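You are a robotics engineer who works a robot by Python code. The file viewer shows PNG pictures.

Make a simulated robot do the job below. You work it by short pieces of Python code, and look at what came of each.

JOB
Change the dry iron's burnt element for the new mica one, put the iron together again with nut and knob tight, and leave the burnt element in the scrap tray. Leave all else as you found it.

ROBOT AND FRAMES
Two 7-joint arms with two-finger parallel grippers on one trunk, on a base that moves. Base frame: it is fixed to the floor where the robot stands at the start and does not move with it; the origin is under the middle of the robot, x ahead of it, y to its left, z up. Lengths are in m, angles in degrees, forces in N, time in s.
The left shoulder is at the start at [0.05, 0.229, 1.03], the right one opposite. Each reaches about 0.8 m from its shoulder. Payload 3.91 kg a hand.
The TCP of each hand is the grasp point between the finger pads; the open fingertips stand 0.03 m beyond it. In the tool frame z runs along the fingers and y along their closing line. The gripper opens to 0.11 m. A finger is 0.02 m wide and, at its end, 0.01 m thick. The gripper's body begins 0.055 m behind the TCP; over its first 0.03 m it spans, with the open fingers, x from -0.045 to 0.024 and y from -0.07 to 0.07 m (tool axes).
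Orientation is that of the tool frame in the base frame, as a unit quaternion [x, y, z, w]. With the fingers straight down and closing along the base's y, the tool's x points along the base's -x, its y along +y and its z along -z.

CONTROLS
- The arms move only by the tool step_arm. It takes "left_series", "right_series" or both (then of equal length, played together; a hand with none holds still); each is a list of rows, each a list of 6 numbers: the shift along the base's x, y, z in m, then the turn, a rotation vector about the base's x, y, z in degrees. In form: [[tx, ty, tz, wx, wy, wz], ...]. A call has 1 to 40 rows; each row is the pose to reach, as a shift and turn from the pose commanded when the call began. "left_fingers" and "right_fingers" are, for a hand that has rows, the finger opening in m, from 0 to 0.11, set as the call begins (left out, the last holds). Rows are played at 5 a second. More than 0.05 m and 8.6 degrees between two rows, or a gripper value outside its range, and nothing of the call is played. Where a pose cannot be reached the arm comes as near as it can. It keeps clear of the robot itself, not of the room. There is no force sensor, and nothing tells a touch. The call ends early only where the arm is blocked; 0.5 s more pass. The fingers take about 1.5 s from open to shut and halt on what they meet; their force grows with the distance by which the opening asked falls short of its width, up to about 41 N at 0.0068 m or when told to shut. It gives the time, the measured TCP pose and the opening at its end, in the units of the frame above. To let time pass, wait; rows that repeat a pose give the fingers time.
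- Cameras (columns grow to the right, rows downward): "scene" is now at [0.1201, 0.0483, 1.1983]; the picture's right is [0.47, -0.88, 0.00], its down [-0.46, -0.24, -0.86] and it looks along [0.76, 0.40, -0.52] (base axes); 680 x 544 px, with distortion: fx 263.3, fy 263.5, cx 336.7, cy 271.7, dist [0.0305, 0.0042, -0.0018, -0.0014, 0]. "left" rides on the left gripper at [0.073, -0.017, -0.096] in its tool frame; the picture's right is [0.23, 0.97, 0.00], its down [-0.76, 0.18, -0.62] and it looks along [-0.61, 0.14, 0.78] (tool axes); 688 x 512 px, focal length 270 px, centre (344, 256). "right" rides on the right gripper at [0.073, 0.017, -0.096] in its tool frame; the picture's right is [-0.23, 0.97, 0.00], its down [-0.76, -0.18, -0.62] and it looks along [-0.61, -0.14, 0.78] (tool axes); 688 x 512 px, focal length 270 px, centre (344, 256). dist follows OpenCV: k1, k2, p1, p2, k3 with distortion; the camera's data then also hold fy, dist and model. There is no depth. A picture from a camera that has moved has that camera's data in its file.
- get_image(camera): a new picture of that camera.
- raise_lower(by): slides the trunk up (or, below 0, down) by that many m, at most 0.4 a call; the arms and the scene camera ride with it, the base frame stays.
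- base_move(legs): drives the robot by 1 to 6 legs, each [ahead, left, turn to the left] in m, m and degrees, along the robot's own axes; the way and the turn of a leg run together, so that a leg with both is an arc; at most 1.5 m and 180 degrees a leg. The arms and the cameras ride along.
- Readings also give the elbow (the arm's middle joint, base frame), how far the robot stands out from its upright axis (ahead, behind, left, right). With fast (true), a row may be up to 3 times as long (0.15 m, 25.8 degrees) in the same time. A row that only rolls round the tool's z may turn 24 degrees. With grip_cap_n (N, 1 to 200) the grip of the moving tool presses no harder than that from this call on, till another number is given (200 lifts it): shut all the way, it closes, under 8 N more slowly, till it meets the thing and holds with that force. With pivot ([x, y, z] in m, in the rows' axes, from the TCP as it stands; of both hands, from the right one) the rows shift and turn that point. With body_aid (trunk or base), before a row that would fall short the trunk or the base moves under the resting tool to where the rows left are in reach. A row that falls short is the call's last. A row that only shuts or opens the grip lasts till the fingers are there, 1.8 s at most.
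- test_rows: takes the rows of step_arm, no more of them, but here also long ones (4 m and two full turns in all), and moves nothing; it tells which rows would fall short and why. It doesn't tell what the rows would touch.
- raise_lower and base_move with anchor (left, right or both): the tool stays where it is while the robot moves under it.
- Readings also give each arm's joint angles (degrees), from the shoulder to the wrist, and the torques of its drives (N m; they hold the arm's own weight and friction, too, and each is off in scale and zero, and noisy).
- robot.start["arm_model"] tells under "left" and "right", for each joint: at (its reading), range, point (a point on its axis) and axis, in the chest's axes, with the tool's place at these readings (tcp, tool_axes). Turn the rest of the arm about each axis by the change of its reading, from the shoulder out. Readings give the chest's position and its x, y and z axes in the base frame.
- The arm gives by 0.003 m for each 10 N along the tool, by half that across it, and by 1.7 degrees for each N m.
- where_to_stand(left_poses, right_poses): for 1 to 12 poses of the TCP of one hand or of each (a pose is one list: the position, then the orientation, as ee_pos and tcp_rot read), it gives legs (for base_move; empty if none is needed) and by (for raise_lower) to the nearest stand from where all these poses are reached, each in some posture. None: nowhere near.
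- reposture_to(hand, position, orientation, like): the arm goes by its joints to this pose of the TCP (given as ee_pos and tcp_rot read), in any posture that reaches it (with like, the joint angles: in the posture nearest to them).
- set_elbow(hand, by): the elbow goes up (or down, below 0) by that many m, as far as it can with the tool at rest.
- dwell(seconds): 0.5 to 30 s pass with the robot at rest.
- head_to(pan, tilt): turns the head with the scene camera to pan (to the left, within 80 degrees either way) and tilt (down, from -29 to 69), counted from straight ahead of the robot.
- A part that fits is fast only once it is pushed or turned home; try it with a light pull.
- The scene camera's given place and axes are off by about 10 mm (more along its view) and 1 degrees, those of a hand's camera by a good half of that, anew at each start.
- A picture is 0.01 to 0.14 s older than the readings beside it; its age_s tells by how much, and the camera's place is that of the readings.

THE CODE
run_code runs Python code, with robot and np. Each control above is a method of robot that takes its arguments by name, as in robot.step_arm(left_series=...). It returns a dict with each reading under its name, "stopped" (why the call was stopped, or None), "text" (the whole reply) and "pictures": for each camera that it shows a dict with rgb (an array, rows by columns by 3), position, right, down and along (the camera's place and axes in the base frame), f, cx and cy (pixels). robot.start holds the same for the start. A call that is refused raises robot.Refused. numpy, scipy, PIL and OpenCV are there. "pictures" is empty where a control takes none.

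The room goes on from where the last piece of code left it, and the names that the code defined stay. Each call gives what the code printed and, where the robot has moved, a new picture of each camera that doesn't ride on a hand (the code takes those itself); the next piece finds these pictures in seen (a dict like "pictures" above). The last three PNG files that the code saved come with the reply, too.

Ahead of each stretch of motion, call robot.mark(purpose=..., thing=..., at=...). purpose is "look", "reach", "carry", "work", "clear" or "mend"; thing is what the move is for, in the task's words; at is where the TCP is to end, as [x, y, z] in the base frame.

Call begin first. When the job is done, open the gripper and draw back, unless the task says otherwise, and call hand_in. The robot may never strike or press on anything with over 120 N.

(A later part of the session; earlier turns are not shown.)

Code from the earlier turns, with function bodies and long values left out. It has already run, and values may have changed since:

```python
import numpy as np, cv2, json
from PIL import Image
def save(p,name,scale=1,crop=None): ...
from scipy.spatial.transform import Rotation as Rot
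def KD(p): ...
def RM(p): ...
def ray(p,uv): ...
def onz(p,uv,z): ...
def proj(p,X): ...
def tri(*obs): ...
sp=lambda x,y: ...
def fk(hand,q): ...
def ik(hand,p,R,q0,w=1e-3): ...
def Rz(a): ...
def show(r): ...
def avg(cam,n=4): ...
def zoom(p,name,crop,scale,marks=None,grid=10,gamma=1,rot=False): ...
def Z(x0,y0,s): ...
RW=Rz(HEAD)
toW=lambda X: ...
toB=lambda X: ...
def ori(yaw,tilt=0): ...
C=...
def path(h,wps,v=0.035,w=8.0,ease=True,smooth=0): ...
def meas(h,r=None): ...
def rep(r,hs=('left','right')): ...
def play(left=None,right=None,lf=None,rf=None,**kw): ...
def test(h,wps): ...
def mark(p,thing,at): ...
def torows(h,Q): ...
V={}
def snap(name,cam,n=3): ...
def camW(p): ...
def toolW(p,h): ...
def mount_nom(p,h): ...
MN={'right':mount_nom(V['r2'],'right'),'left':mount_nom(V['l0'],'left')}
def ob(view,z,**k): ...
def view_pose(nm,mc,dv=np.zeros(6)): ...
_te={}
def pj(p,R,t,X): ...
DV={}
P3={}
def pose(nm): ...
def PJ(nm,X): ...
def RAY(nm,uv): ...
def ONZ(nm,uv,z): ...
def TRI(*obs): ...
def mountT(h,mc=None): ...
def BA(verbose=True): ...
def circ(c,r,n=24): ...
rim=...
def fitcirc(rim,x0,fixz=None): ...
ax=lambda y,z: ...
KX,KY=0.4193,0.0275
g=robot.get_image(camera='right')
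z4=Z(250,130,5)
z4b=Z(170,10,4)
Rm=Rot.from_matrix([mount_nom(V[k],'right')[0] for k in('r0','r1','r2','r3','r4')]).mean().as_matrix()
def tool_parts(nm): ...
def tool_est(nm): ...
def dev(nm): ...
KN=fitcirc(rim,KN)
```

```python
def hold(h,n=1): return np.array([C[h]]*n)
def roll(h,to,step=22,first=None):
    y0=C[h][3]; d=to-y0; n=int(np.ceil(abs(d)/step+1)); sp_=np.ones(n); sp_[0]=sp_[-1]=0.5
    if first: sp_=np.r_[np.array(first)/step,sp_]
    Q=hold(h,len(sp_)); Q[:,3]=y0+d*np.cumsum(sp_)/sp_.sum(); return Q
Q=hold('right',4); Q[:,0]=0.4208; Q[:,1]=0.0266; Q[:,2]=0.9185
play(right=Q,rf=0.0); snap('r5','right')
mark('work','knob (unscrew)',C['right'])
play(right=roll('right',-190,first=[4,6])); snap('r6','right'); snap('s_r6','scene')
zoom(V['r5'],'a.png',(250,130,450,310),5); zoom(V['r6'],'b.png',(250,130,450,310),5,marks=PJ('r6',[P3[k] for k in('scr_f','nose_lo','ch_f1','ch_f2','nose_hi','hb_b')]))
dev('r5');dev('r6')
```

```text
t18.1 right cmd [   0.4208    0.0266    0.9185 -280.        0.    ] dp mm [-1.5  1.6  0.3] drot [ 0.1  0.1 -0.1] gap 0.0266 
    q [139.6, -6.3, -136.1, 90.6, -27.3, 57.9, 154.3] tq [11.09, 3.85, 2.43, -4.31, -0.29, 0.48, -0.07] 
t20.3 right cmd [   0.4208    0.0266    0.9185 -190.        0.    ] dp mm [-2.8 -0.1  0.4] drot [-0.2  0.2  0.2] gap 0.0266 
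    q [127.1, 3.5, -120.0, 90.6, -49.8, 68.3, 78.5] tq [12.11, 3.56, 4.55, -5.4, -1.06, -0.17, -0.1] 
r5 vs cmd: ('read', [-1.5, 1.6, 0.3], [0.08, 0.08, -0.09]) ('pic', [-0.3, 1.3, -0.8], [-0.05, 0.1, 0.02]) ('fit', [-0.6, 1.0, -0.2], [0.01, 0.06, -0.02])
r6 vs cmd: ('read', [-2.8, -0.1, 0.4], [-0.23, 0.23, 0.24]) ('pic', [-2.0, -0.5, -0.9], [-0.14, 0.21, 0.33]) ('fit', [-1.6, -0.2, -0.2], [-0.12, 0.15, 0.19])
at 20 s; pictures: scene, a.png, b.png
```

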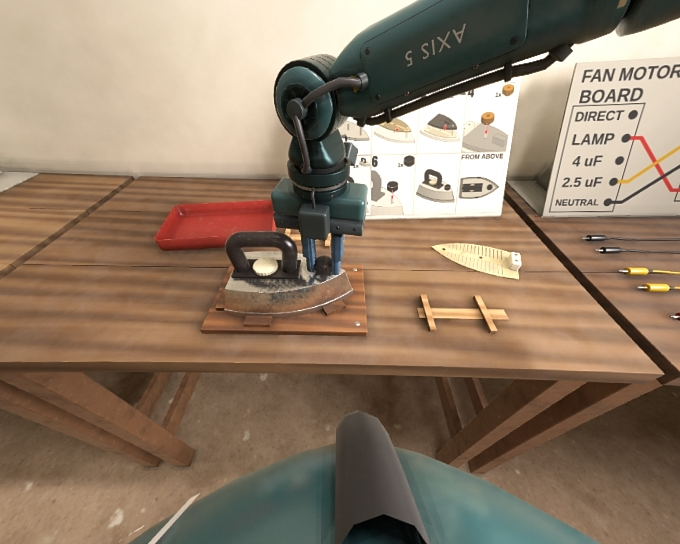

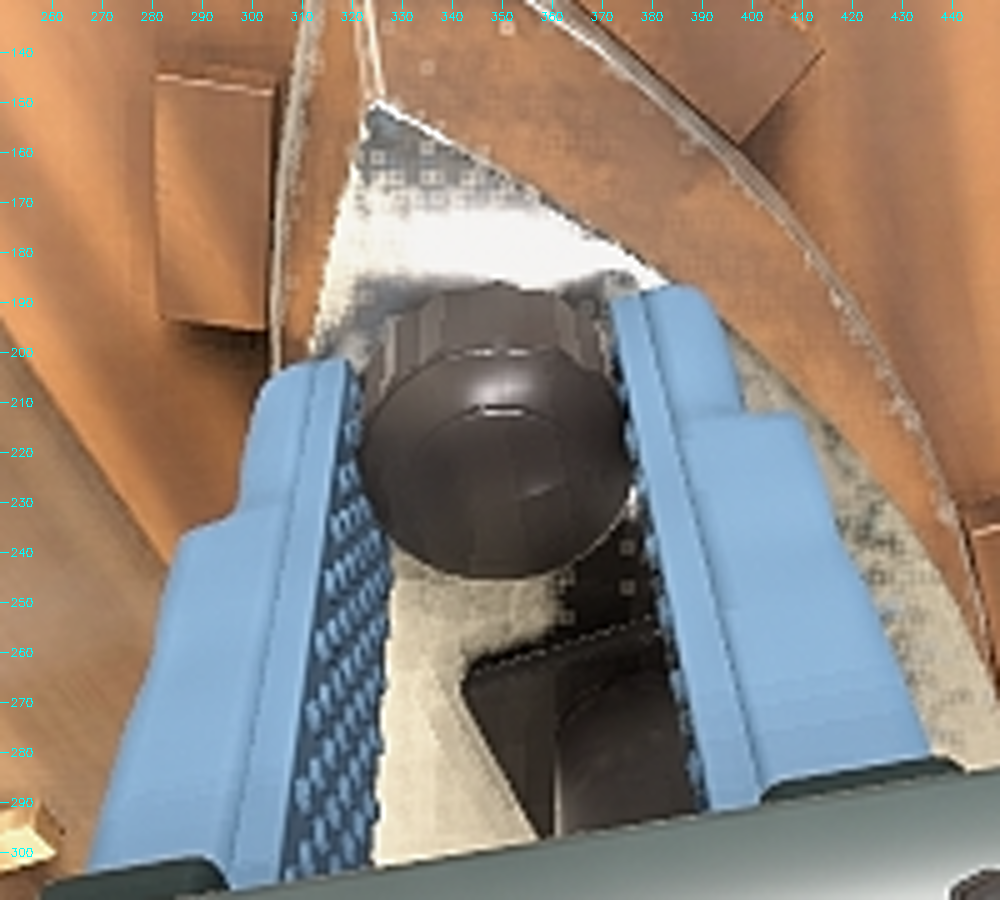

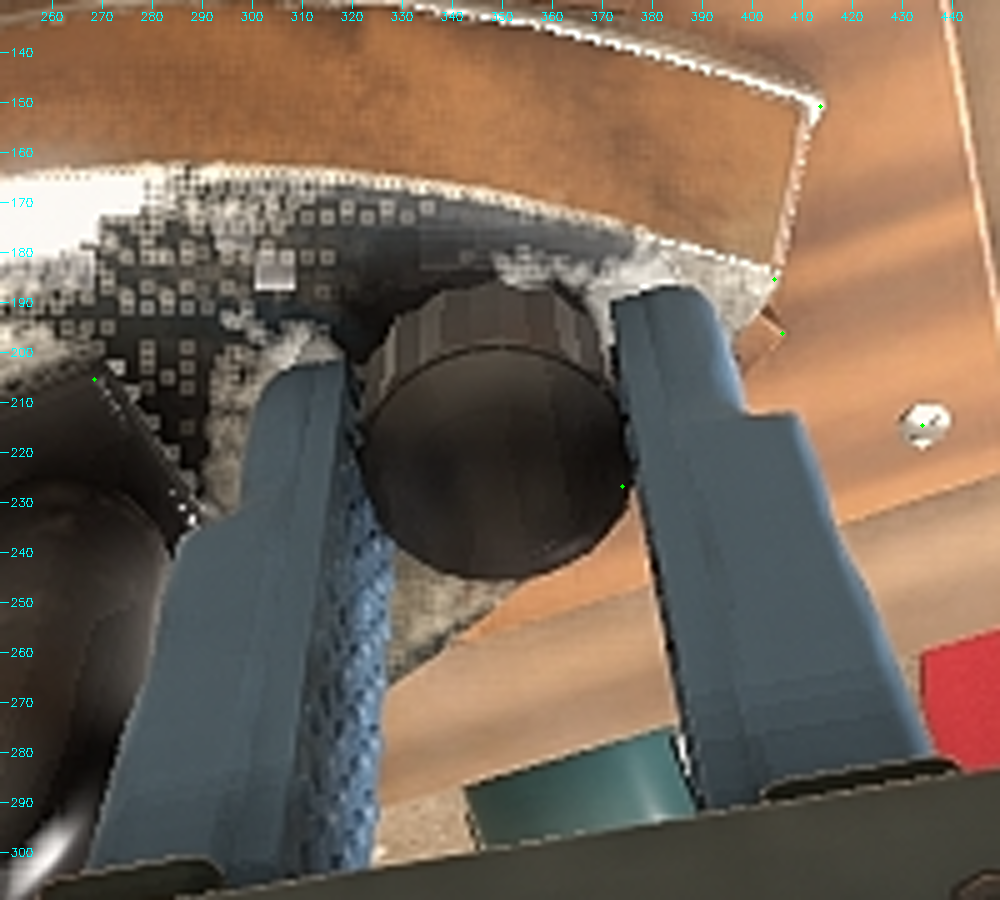

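```python
Q=roll('right',60); print(robot.test_rows(right_series=torows('right',Q))['text'])
play(right=Q); snap('r7','right'); snap('s_r7','scene'); dev('r7')
LM=['scr_f','scr_b','nose_lo','ch_f1','ch_f2','ch_b1','ch_b2','nose_hi','hb_b','hb_f','brd_fr','brd_br']
zoom(V['r7'],'a.png',(170,10,530,310),3,marks=PJ('r7',[P3[k] for k in LM]))
zoom(V['s_r7'],'b.png',(270,190,380,300),8)
```

```text
every row is in reach
t23.2 right cmd [ 0.4208  0.0266  0.9185 60.      0.    ] dp mm [-0.9  1.3  0.6] drot [ 0.2 -0.  -0.3] gap 0.0266 
    q [103.9, 10.4, -92.2, 90.6, -76.3, 90.0, -159.8] tq [11.99, 0.24, 6.1, -1.27, -0.29, 0.19, -0.09] 
r7 vs cmd: ('read', [-0.9, 1.3, 0.6], [0.16, -0.03, -0.26]) ('pic', [-0.1, 0.9, 0.9], [0.23, 0.04, -0.17]) ('fit', [-0.4, 0.7, 0.5], [0.13, 0.0, -0.15])
at 23 s; pictures: scene, a.png, b.png
```

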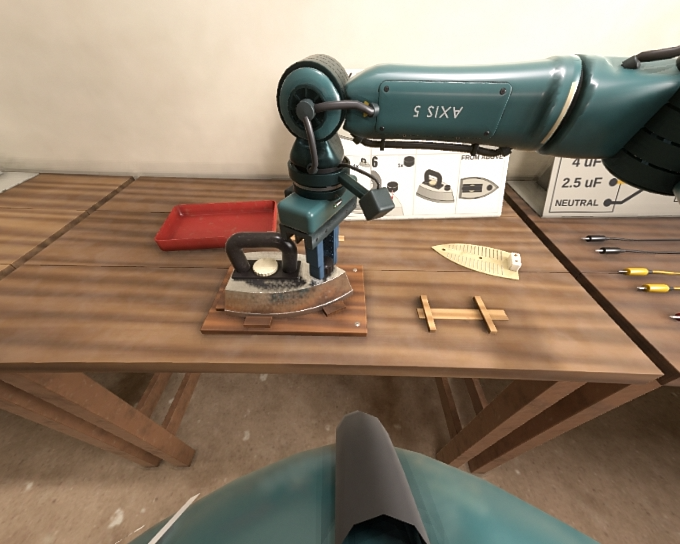

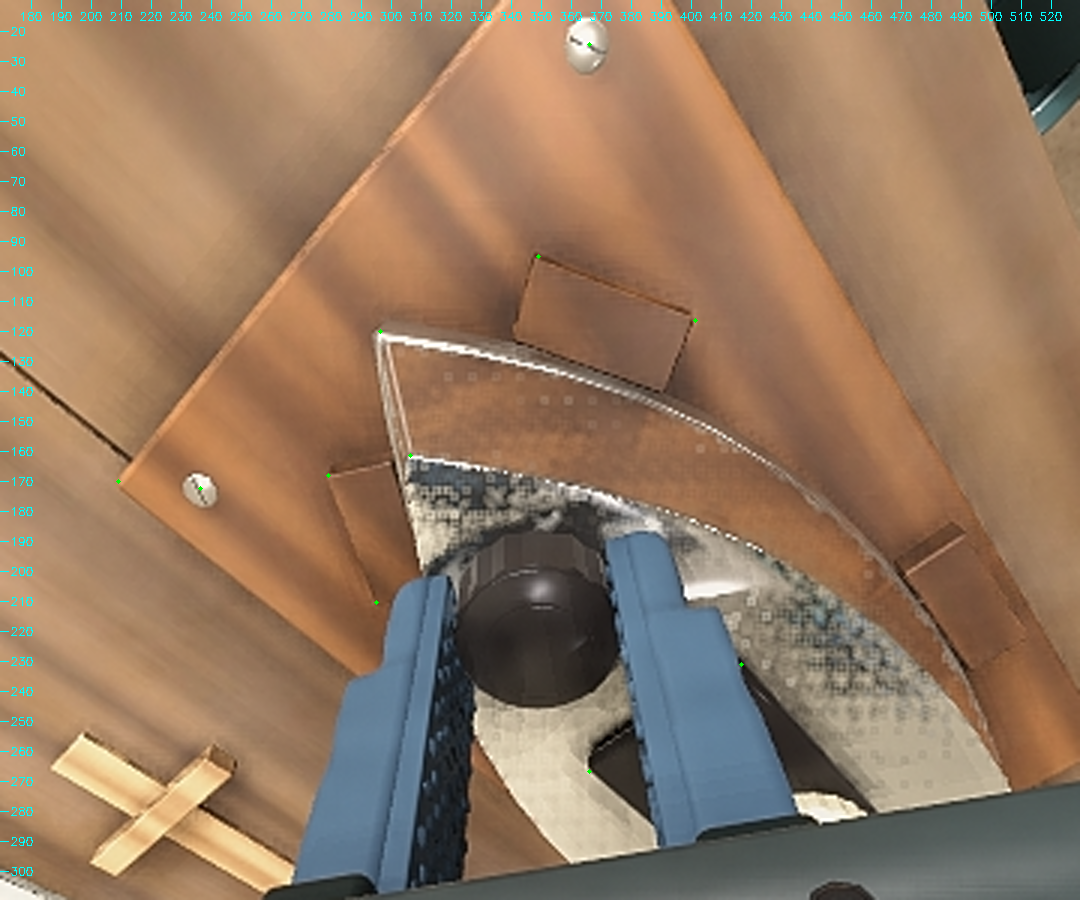

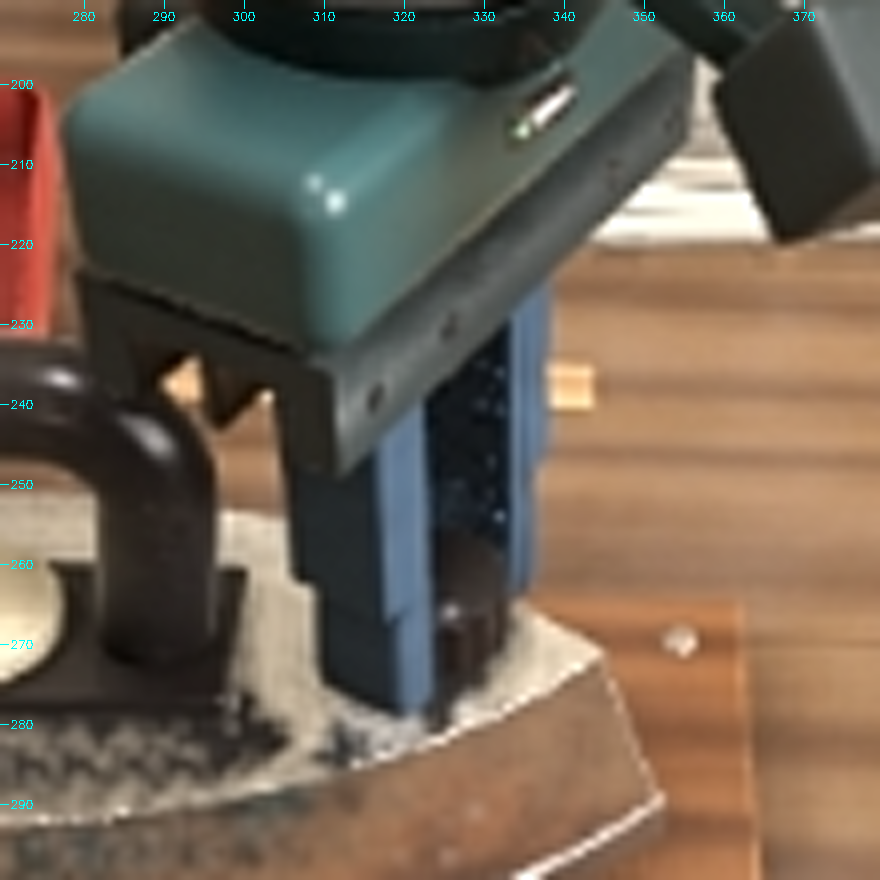

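```python
z7=Z(170,10,3)
ob('r7',z7,scr_f=(587,45),scr_b=(199,490),ch_f1=(536,256),ch_f2=(694,321),ch_b1=(329,475),brd_br=(120,484),nose_hi=(411,456))
Q=hold('right',1); Q[:,2]=0.9215
play(right=Q); snap('r8','right'); dev('r8')
def shift(a,b,box):
    x0,y0,x1,y1=box
    A=cv2.cvtColor(V[a]['rgb'],cv2.COLOR_RGB2GRAY).astype(np.float32);B=cv2.cvtColor(V[b]['rgb'],cv2.COLOR_RGB2GRAY).astype(np.float32)
    A=cv2.GaussianBlur(A,(0,0),0.8);B=cv2.GaussianBlur(B,(0,0),0.8)
    m=cv2.matchTemplate(B[max(0,y0-12):y1+12,max(0,x0-12):x1+12],A[y0:y1,x0:x1],cv2.TM_CCOEFF_NORMED); j=np.unravel_index(m.argmax(),m.shape)
    W=np.array([[1,0,max(0,x0-12)+j[1]],[0,1,max(0,y0-12)+j[0]]],np.float32)
    try: cc,W=cv2.findTransformECC(A[y0:y1,x0:x1],B,W,cv2.MOTION_TRANSLATION,(3,100,1e-6),None,1)
    except Exception as e: cc=-1
    return np.round([W[0,2]-x0,W[1,2]-y0,cc],2)
for n,b in dict(scr_f=(355,14,377,36),scr_b=(226,163,247,184),nose=(288,112,315,135),nosehi=(300,155,325,172),knob=(325,182,372,248)).items(): print(n,shift('r7','r8',b))
print('per mm up',[ (PJ('r7',P3[k]-[0,0,.001])-PJ('r7',P3[k])).round(2) for k in('scr_f','scr_b','nose_lo','nose_hi')])
```

```text
t23.5 right cmd [ 0.4208  0.0266  0.9215 60.      0.    ] dp mm [-0.9  1.3 -2.4] drot [ 0.2 -0.  -0.3] gap 0.0266 
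    q [104.0, 10.4, -92.2, 90.8, -76.2, 90.0, -159.7] tq [14.92, 1.93, 7.56, -1.29, -0.13, 0.56, -0.01] 
r8 vs cmd: ('read', [-0.9, 1.3, -2.4], [0.16, -0.03, -0.26]) ('pic', [-0.2, 0.9, -2.1], [0.24, 0.05, -0.16]) ('fit', [-0.4, 0.7, -1.5], [0.13, 0.01, -0.14])
scr_f [0.83 0.15 0.99]
scr_b [-0.21 -0.5   0.99]
nose [ 0.24 -0.26  0.99]
nosehi [ 0.18 -0.28  0.97]
knob [0.03 0.04 1.  ]
per mm up [array([-0.13,  0.09]), array([ 0.42, -0.53]), array([ 0.22, -0.38]), array([ 0.2 , -0.68])]
at 24 s; pictures: scene
```

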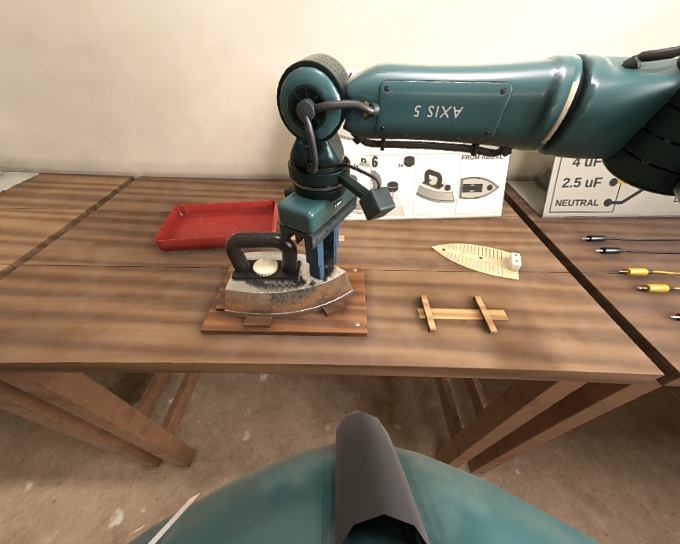

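```python
def at(h,x=None,y=None,z=None,yaw=None,n=1):
    Q=hold(h,n)
    for i,v in enumerate((x,y,z,yaw)):
        if v is not None: Q[:,i]=v
    return Q
def chain(h,*fs):
    c0=C[h].copy();out=[]
    for f in fs:
        Q=f();out.append(Q);C[h]=Q[-1].copy()
    C[h]=c0;return np.vstack(out)
R_='right';L_='left'
mark('work','knob (unscrew)',C[R_])
play(right=chain(R_,lambda:at(R_,0.421,0.0259,0.9195,n=2),lambda:roll(R_,-280,step=23.5)),rf=0.035); snap('r9',R_); dev('r9')
zoom(V['r9'],'a.png',(250,130,450,310),5,marks=PJ('r9',circ(KN+[0,0,0.001,0],KN[3],12)))
```

```text
t27.5 right cmd [   0.421     0.0259    0.9195 -280.        0.    ] dp mm [-1.9 -0.3  0.1] drot [ 0.2  0.3 -0.4] gap 0.0345 
    q [138.8, -5.1, -135.0, 90.5, -29.0, 58.6, 155.7] tq [10.74, 3.33, 3.39, -4.61, -0.06, 0.14, -0.09] 
r9 vs cmd: ('read', [-1.9, -0.3, 0.1], [0.17, 0.32, -0.41]) ('pic', [-0.3, 0.4, -0.1], [0.09, 0.15, -0.37]) ('fit', [-0.7, 0.0, 0.0], [0.09, 0.16, -0.26])
at 28 s; pictures: scene, a.png
```

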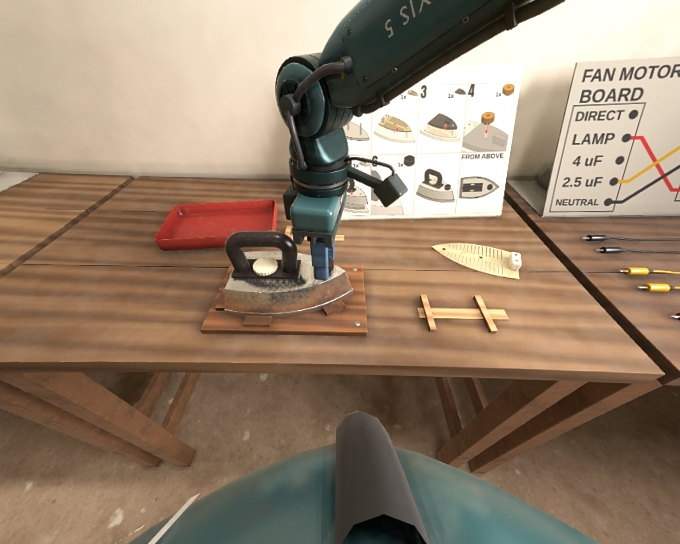

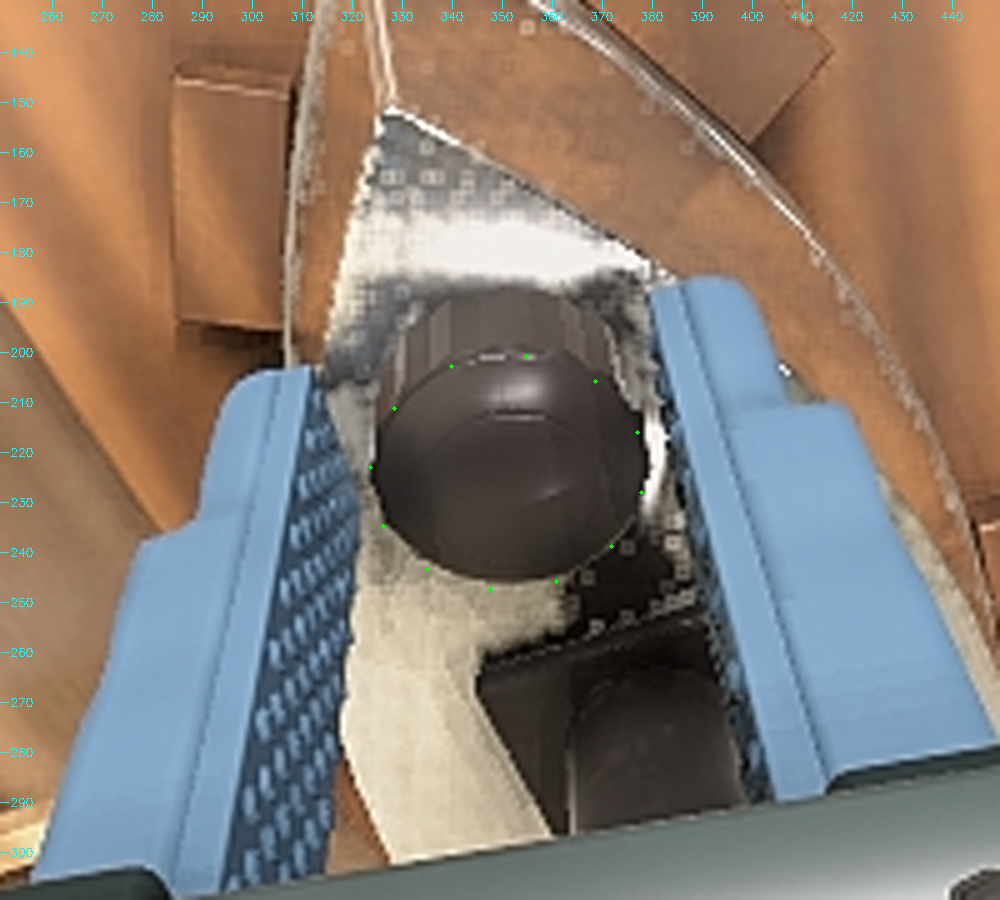

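```python
z9=Z(250,130,5)
play(right=chain(R_,lambda:at(R_,0.4200,0.0261,n=3),lambda:at(R_,z=0.9215),lambda:roll(R_,62,step=23.5)),rf=0.0); snap('r10',R_); dev('r10')
for n,b in dict(scr_f=(355,14,377,36),scr_b=(226,163,247,184),nose=(288,112,315,135),nosehi=(300,155,325,172),knob=(325,182,372,248)).items(): print(n,shift('r7','r10',b))
zoom(V['r10'],'a.png',(170,10,530,310),3,marks=PJ('r10',[P3[k] for k in LM]))
```

```text
t31.9 right cmd [ 0.42    0.0261  0.9215 62.      0.    ] dp mm [ 0.2 -0.2 -1. ] drot [0.  0.2 0. ] gap 0.0264 
    q [103.8, 10.6, -91.4, 90.8, -76.3, 90.9, -161.9] tq [13.93, 0.96, 7.7, -1.79, -0.28, 0.05, -0.07] 
r10 vs cmd: ('read', [0.2, -0.2, -1.0], [0.03, 0.16, 0.05]) ('pic', [0.6, -1.2, -0.9], [0.04, 0.12, -0.05]) ('fit', [0.2, -0.5, -0.6], [0.02, 0.09, -0.0])
scr_f [6.   5.49 0.99]
scr_b [ 0.47 -2.53  0.99]
nose [2.79 0.41 0.97]
nosehi [1.99 0.54 0.83]
knob [0.41 1.69 0.96]
at 32 s; pictures: scene, a.png
```

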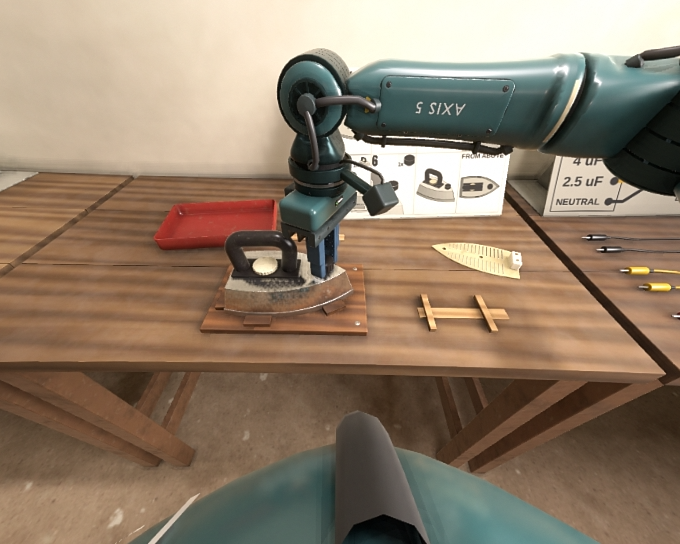

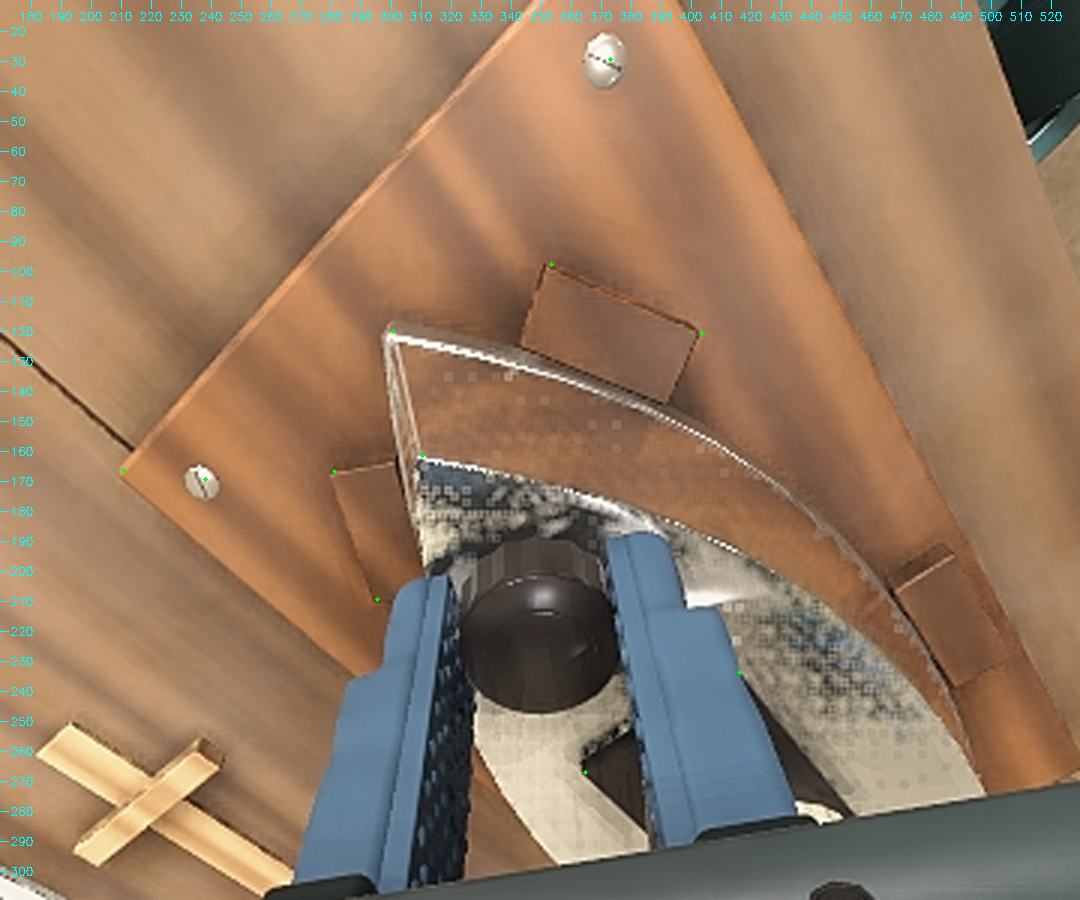

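```python
play(right=at(R_,z=0.9238,n=2)); snap('r11',R_); dev('r11')
for n,b in dict(scr_f=(360,19,382,41),scr_b=(226,161,247,182),nose=(288,112,315,135),nosehi=(300,155,325,172),knob=(325,182,372,248)).items(): print(n,shift('r10','r11',b))
```

```text
t32.4 right cmd [ 0.42    0.0261  0.9238 62.      0.    ] dp mm [ 0.2 -0.2 -3.3] drot [0.  0.2 0. ] gap 0.0264 
    q [103.8, 10.6, -91.4, 90.8, -76.2, 90.9, -161.8] tq [16.34, 0.92, 8.81, -2.02, -0.24, 0.17, 0.02] 
r11 vs cmd: ('read', [0.2, -0.2, -3.3], [0.03, 0.16, 0.05]) ('pic', [0.6, -1.3, -3.1], [0.03, 0.16, -0.11]) ('fit', [0.2, -0.5, -2.1], [0.02, 0.11, -0.02])
scr_f [0.34 0.1  1.  ]
scr_b [-0.23 -0.34  1.  ]
nose [ 0.23 -0.09  0.99]
nosehi [-0.04 -0.22  0.97]
knob [-0.01 -0.03  1.  ]
at 32 s; pictures: scene
```

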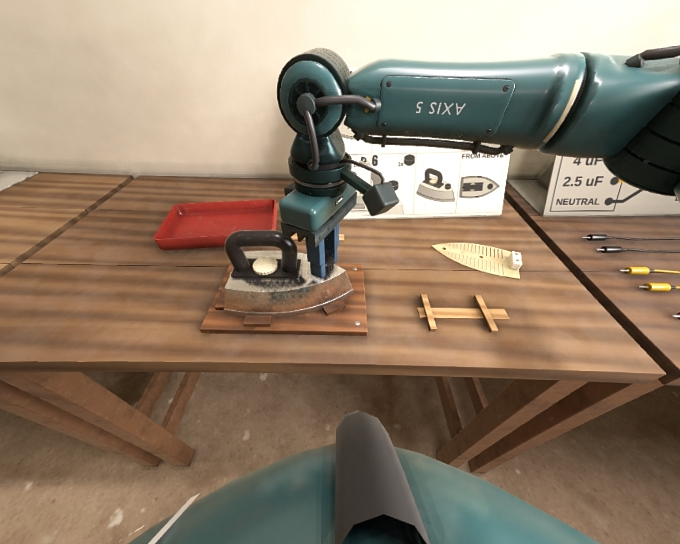

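```python
def stroke_off(tag,x,y,z,y0,y1,op,pull=0.004):
    play(right=chain(R_,lambda:at(R_,x,y,z,n=2),lambda:roll(R_,y0,step=23.5)),rf=op); snap(tag+'a',R_,1)
    play(right=chain(R_,lambda:hold(R_,3),lambda:at(R_,z=z+0.001),lambda:roll(R_,y1,step=23.5),lambda:at(R_,z=z+pull)),rf=0.0); snap(tag,R_); dev(tag)
stroke_off('r12',0.4198,0.0262,0.9205,-280,62,0.035)
for n,b in dict(scr_f=(360,19,382,41),scr_b=(226,161,247,182),nose=(288,112,315,135),nosehi=(300,155,325,172),knob=(325,182,372,248)).items(): print(n,shift('r10','r12',b))
zoom(V['r12'],'a.png',(170,10,530,310),3,marks=PJ('r12',[P3[k] for k in LM]))
```

```text
t36.6 right cmd [   0.4198    0.0262    0.9205 -280.        0.    ] dp mm [-0.4  0.3  0.8] drot [-0.  -0.2 -0.3] gap 0.0346 
    q [138.3, -4.4, -133.7, 90.6, -30.9, 59.4, 157.0] tq [10.86, 3.12, 3.66, -4.62, -0.18, 0.11, -0.09] 
t41.3 right cmd [ 0.4198  0.0262  0.9245 62.      0.    ] dp mm [ 0.1 -0.3 -2.7] drot [ 0.   0.2 -0.2] gap 0.0268 
    q [103.8, 10.3, -91.3, 90.6, -76.3, 91.2, -161.6] tq [15.42, 0.37, 8.66, -1.11, 0.39, 0.47, -0.03] 
r12 vs cmd: ('read', [0.1, -0.3, -2.7], [0.03, 0.16, -0.21]) ('pic', [-0.3, -1.0, -3.4], [-0.08, 0.17, -0.12]) ('fit', [-0.1, -0.4, -2.0], [-0.02, 0.11, -0.11])
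scr_f [-0.08 -1.26  0.99]
scr_b [ 0.19 -1.42  0.99]
nose [ 0.13 -1.59  0.99]
nosehi [-0.01 -1.99  0.88]
knob [-0.32 -1.23  0.96]
at 41 s; pictures: scene, a.png
```

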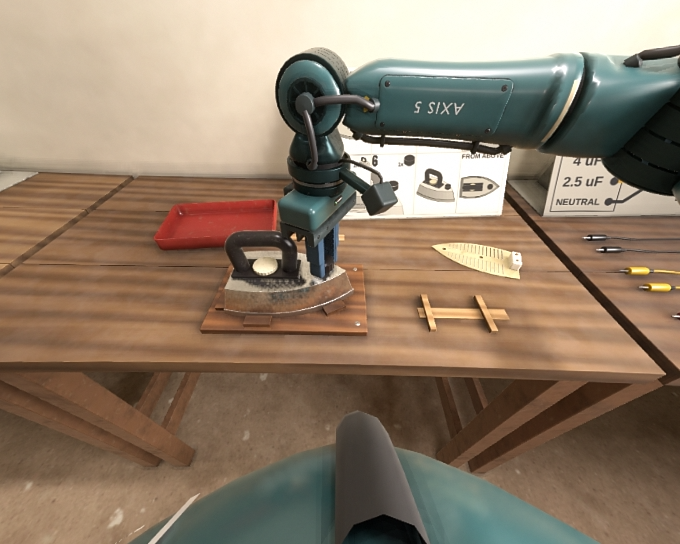

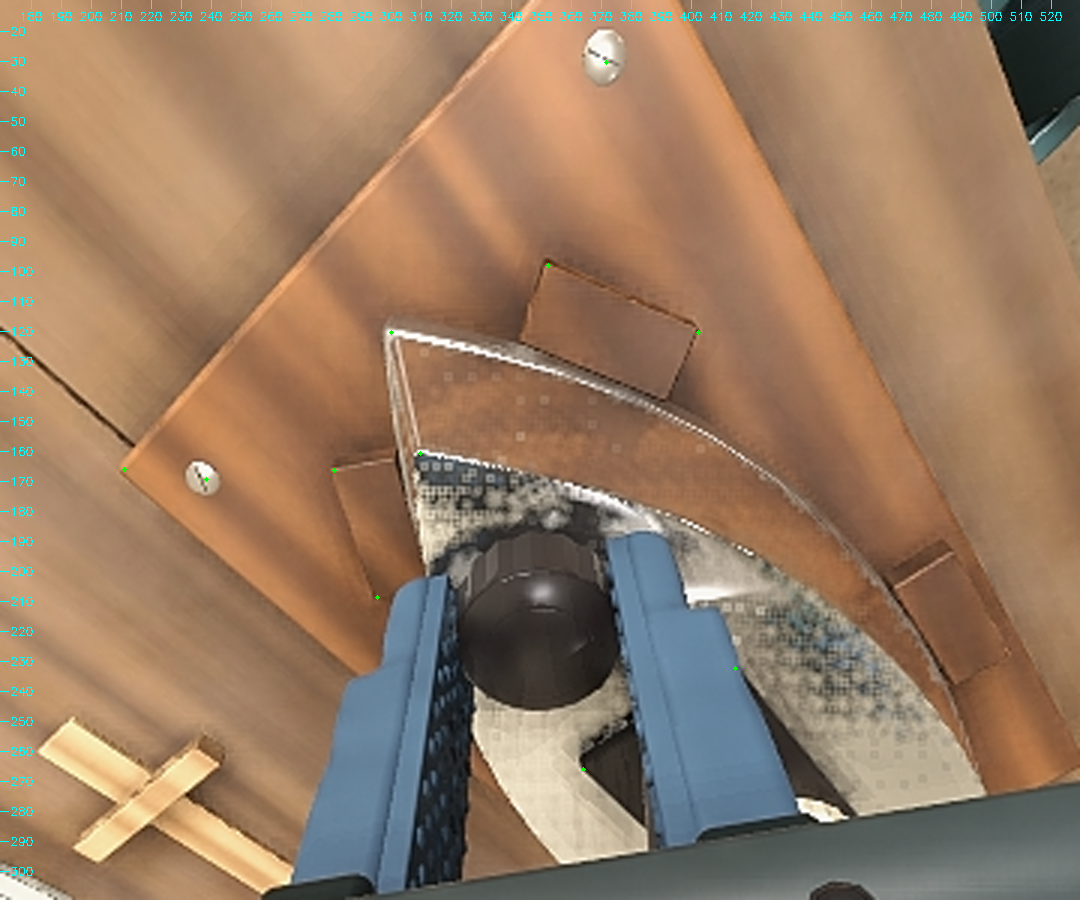

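```python
stroke_off('r13',0.4198,0.0262,0.9215,-283,65,0.035)
BX=dict(scr_f=(360,19,382,41),scr_b=(226,161,247,182),nose=(288,112,315,135),nosehi=(300,155,325,172),knob=(325,182,372,248))
for n,b in BX.items(): print(n,shift('r12a','r13a',b) if n=='knob' else '',shift('r12','r13',b))
zoom(V['r13'],'a.png',(170,10,530,310),3,marks=PJ('r13',[P3[k] for k in LM]))
```

```text
t45.4 right cmd [   0.4198    0.0262    0.9215 -283.        0.    ] dp mm [ 0.1 -0.4  0.8] drot [ 0.1  0.1 -0.2] gap 0.0348 
    q [138.4, -4.4, -133.8, 90.7, -30.7, 59.2, 159.8] tq [11.52, 3.32, 3.6, -4.51, 0.02, 0.13, -0.03] 
t50.3 right cmd [ 0.4198  0.0262  0.9255 65.      0.    ] dp mm [-0.3  1.2 -2.4] drot [ 0.2 -0.1  0.1] gap 0.0269 
    q [103.1, 10.5, -90.0, 90.7, -77.2, 92.1, -164.5] tq [16.15, 0.73, 8.79, -2.05, -0.09, 0.24, -0.08] 
r13 vs cmd: ('read', [-0.3, 1.2, -2.4], [0.23, -0.12, 0.12]) ('pic', [0.3, -0.1, -1.7], [0.17, -0.14, -0.0]) ('fit', [0.0, 0.4, -1.4], [0.13, -0.09, 0.04])
scr_f  [7.47 0.75 0.98]
scr_b  [-0.75 -7.56  0.99]
nose  [ 2.91 -3.82  0.97]
nosehi  [ 5.93 -2.3   0.71]
knob [-1.22 -0.72  0.98] [-0.01 -1.04  0.96]
at 50 s; pictures: scene, a.png
```

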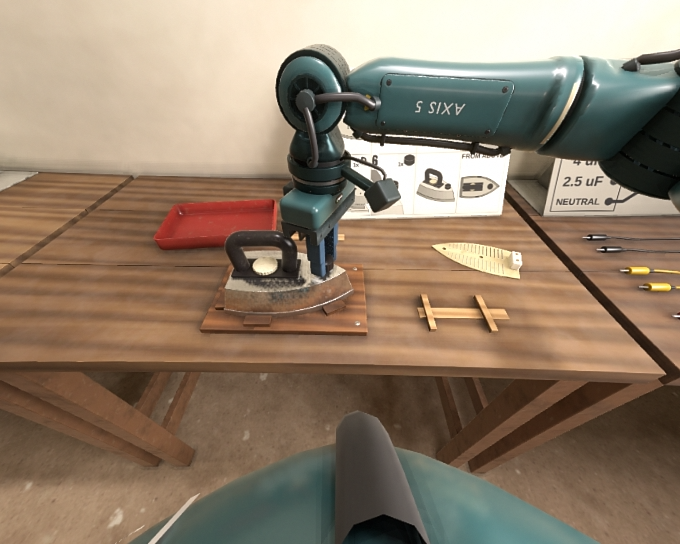

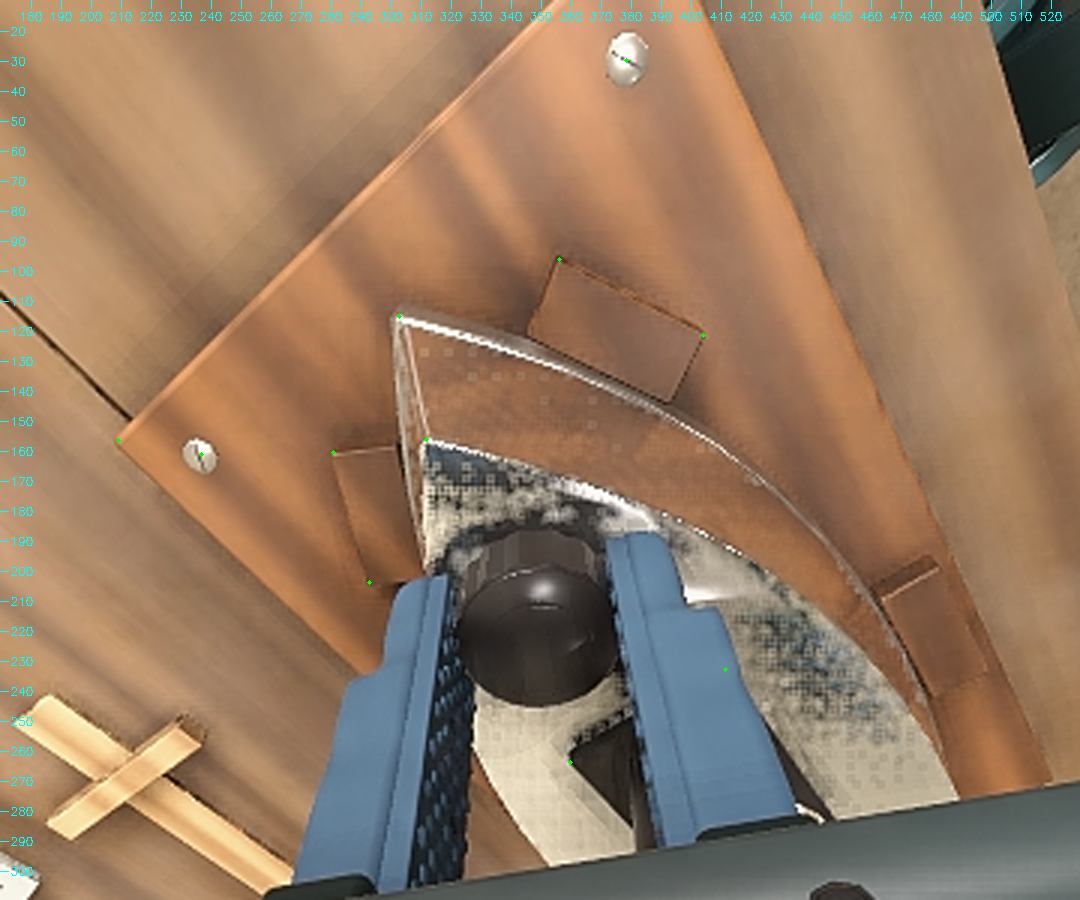

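```python
from scipy.ndimage import map_coordinates, gaussian_filter
def blob(nm,uv,r,dark=False,ch=2):
    im=V[nm]['rgb'][...,ch].astype(float); u=np.array(uv,float)
    for _ in range(4):
        x0,y0=int(round(u[0]))-r-2,int(round(u[1]))-r-2
        if x0<0 or y0<0: return None
        P=im[y0:y0+2*r+5,x0:x0+2*r+5]; yy,xx=np.mgrid[:P.shape[0],:P.shape[1]]; d=np.hypot(xx+x0-u[0],yy+y0-u[1])
        if dark: P=-P
        bg=np.median(P[(d>r)&(d<r+2)]); fg=np.percentile(P[d<r*0.5],60)
        w=np.clip((P-bg)/(fg-bg)*1.8-0.3,0,1)*(d<=r)
        w=np.maximum(w,cv2.morphologyEx(w.astype(np.float32),cv2.MORPH_CLOSE,np.ones((3,3))))
        u=np.array([(w*xx).sum()/w.sum()+x0,(w*yy).sum()/w.sum()+y0])
    return u
def edge(nm,p0,p1,ch=None,sig=0.6,sign=0):
    im=V[nm]['rgb'].astype(float); im=im.mean(2) if ch is None else im[...,ch]
    t=np.linspace(0,1,int(np.linalg.norm(np.array(p1)-p0)*8)+2); P=np.outer(1-t,p0)+np.outer(t,p1)
    v=map_coordinates(gaussian_filter(im,sig),[P[:,1],P[:,0]],order=3); g=np.gradient(v); g=np.abs(g) if sign==0 else sign*g
    return P[g.argmax()]
for nm in('r4','r9','r12a','r13a'):
    for k in('scr_f','scr_b'):
        u=blob(nm,PJ(nm,P3[k]),11 if k=='scr_f' else 9); print(nm,k,u,PJ(nm,P3[k]))
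ims=[]
for nm in('r4','r9','r12a','r13a'):
    ims.append(cv2.resize(V[nm]['rgb'][140:275,305:395],None,fx=4,fy=4,interpolation=cv2.INTER_CUBIC))
    f=edge(nm,(349,238),(349,254)); n=edge(nm,(349,178),(349,193),sign=-1); print(nm,f,n)
Image.fromarray(np.hstack(ims)).save('a.png')
```

```text
r4 scr_f [409.192   44.1963] [409.7353  45.858 ]
r4 scr_b [227.9545 132.6522] [228.287  133.0822]
r9 scr_f [414.3216  44.7076] [413.1147  46.8813]
r9 scr_b [234.9954 132.9493] [233.9306 134.1169]
r12a scr_f [412.6037  45.0803] [412.6015  46.1162]
r12a scr_b [234.4232 133.0628] [234.2649 132.7494]
r13a scr_f [405.195   40.9517] [406.041   42.9673]
r13a scr_b [233.2531 138.0306] [234.6172 139.0227]
r4 [349.     247.4264] [349.     188.0413]
r9 [349.     246.3101] [349.     185.8099]
r12a [349.     246.4341] [349.     184.9421]
r13a [349.     246.3101] [349.     183.4545]
at 50 s; pictures: a.png
```

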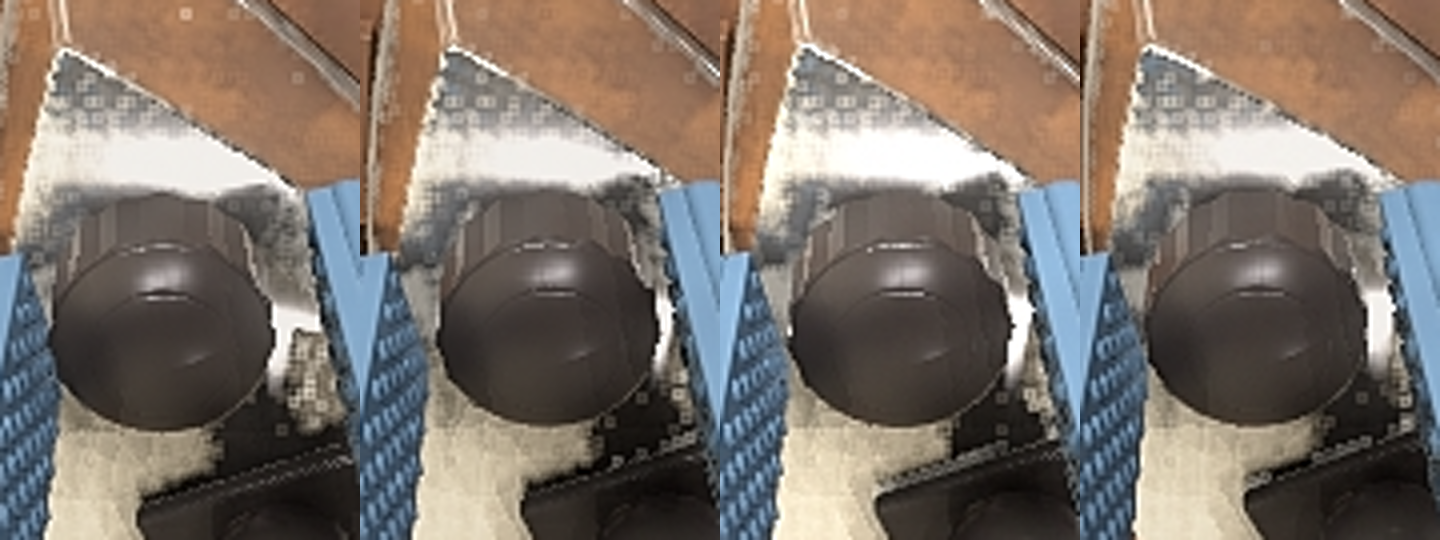

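```python
stroke_off('r14',0.4198,0.0262,0.9225,-287,68,0.035)
nm='r14a'; print(edge(nm,(349,238),(349,254)),edge(nm,(349,176),(349,193),sign=-1))
zoom(V['r14'],'a.png',(170,10,530,310),3,marks=PJ('r14',[P3[k] for k in LM]))
```

```text
t54.4 right cmd [   0.4198    0.0262    0.9225 -287.        0.    ] dp mm [-0.7 -0.4 -0.6] drot [ 0.1 -0.1 -0.3] gap 0.0346 
    q [138.2, -4.0, -133.2, 90.8, -31.5, 59.6, 164.6] tq [11.63, 3.91, 3.56, -4.21, -0.17, -0.05, -0.09] 
t59.5 right cmd [ 0.4198  0.0262  0.9265 68.      0.    ] dp mm [-0.8  0.7  0.6] drot [-0.1  0.1  0. ] gap 0.0268 
    q [103.4, 10.3, -90.0, 90.2, -76.7, 92.4, -167.9] tq [13.53, 0.25, 7.0, -1.36, 0.03, 0.12, 0.01] 
r14 vs cmd: ('read', [-0.8, 0.7, 0.6], [-0.07, 0.09, 0.05]) ('pic', [0.9, -0.6, 0.8], [0.05, 0.06, 0.08]) ('fit', [0.1, 0.0, 0.5], [-0.01, 0.05, 0.04])
[349.     245.4419] [349.     180.4672]
at 59 s; pictures: scene, a.png
```

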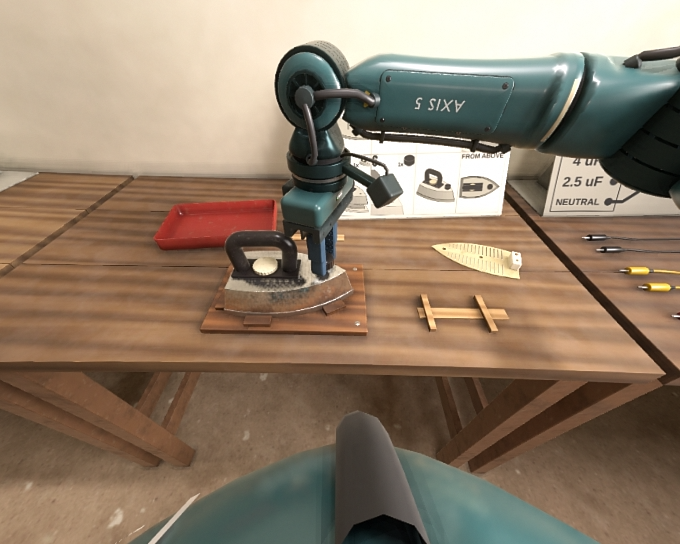

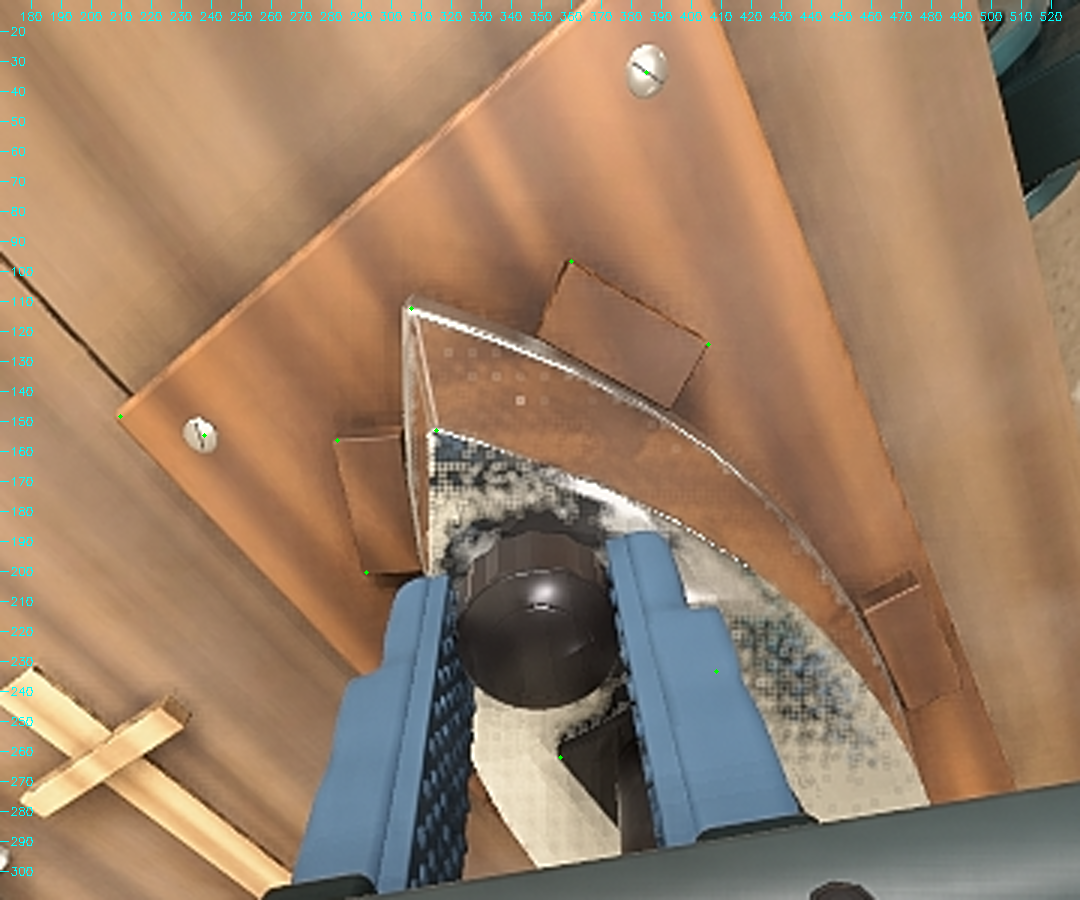

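```python
mark('carry','knob',(0.455,-0.095,0.854))
play(right=path(R_,[(0.4198,0.0262,0.945,68),(0.43,-0.01,0.95,30),(0.455,-0.085,0.915,-40),(0.455,-0.095,0.872,-90)],v=[0.01,0.03,0.03,0.02],smooth=1)); snap('r15',R_); snap('s15','scene'); dev('r15')
zoom(V['s15'],'a.png',(300,230,420,310),10,gamma=0.7); save(V['r15'],'b.png',1.6)
```

```text
t64.6 right cmd [  0.455  -0.095   0.872 -90.      0.   ] dp mm [-1.1  0.2  1.4] drot [-0.1  0.1  0.1] gap 0.0268 
    q [108.2, 28.3, -106.9, 98.7, -75.3, 80.0, -23.4] tq [12.69, -0.99, 6.82, -1.73, -0.01, 0.06, -0.1] 
r15 vs cmd: ('read', [-1.1, 0.2, 1.4], [-0.09, 0.07, 0.11]) ('pic', [-0.2, -1.7, 1.3], [-0.14, -0.07, 0.16]) ('fit', [-0.4, -0.5, 0.9], [-0.07, 0.0, 0.09])
at 65 s; pictures: scene, a.png, b.png
```

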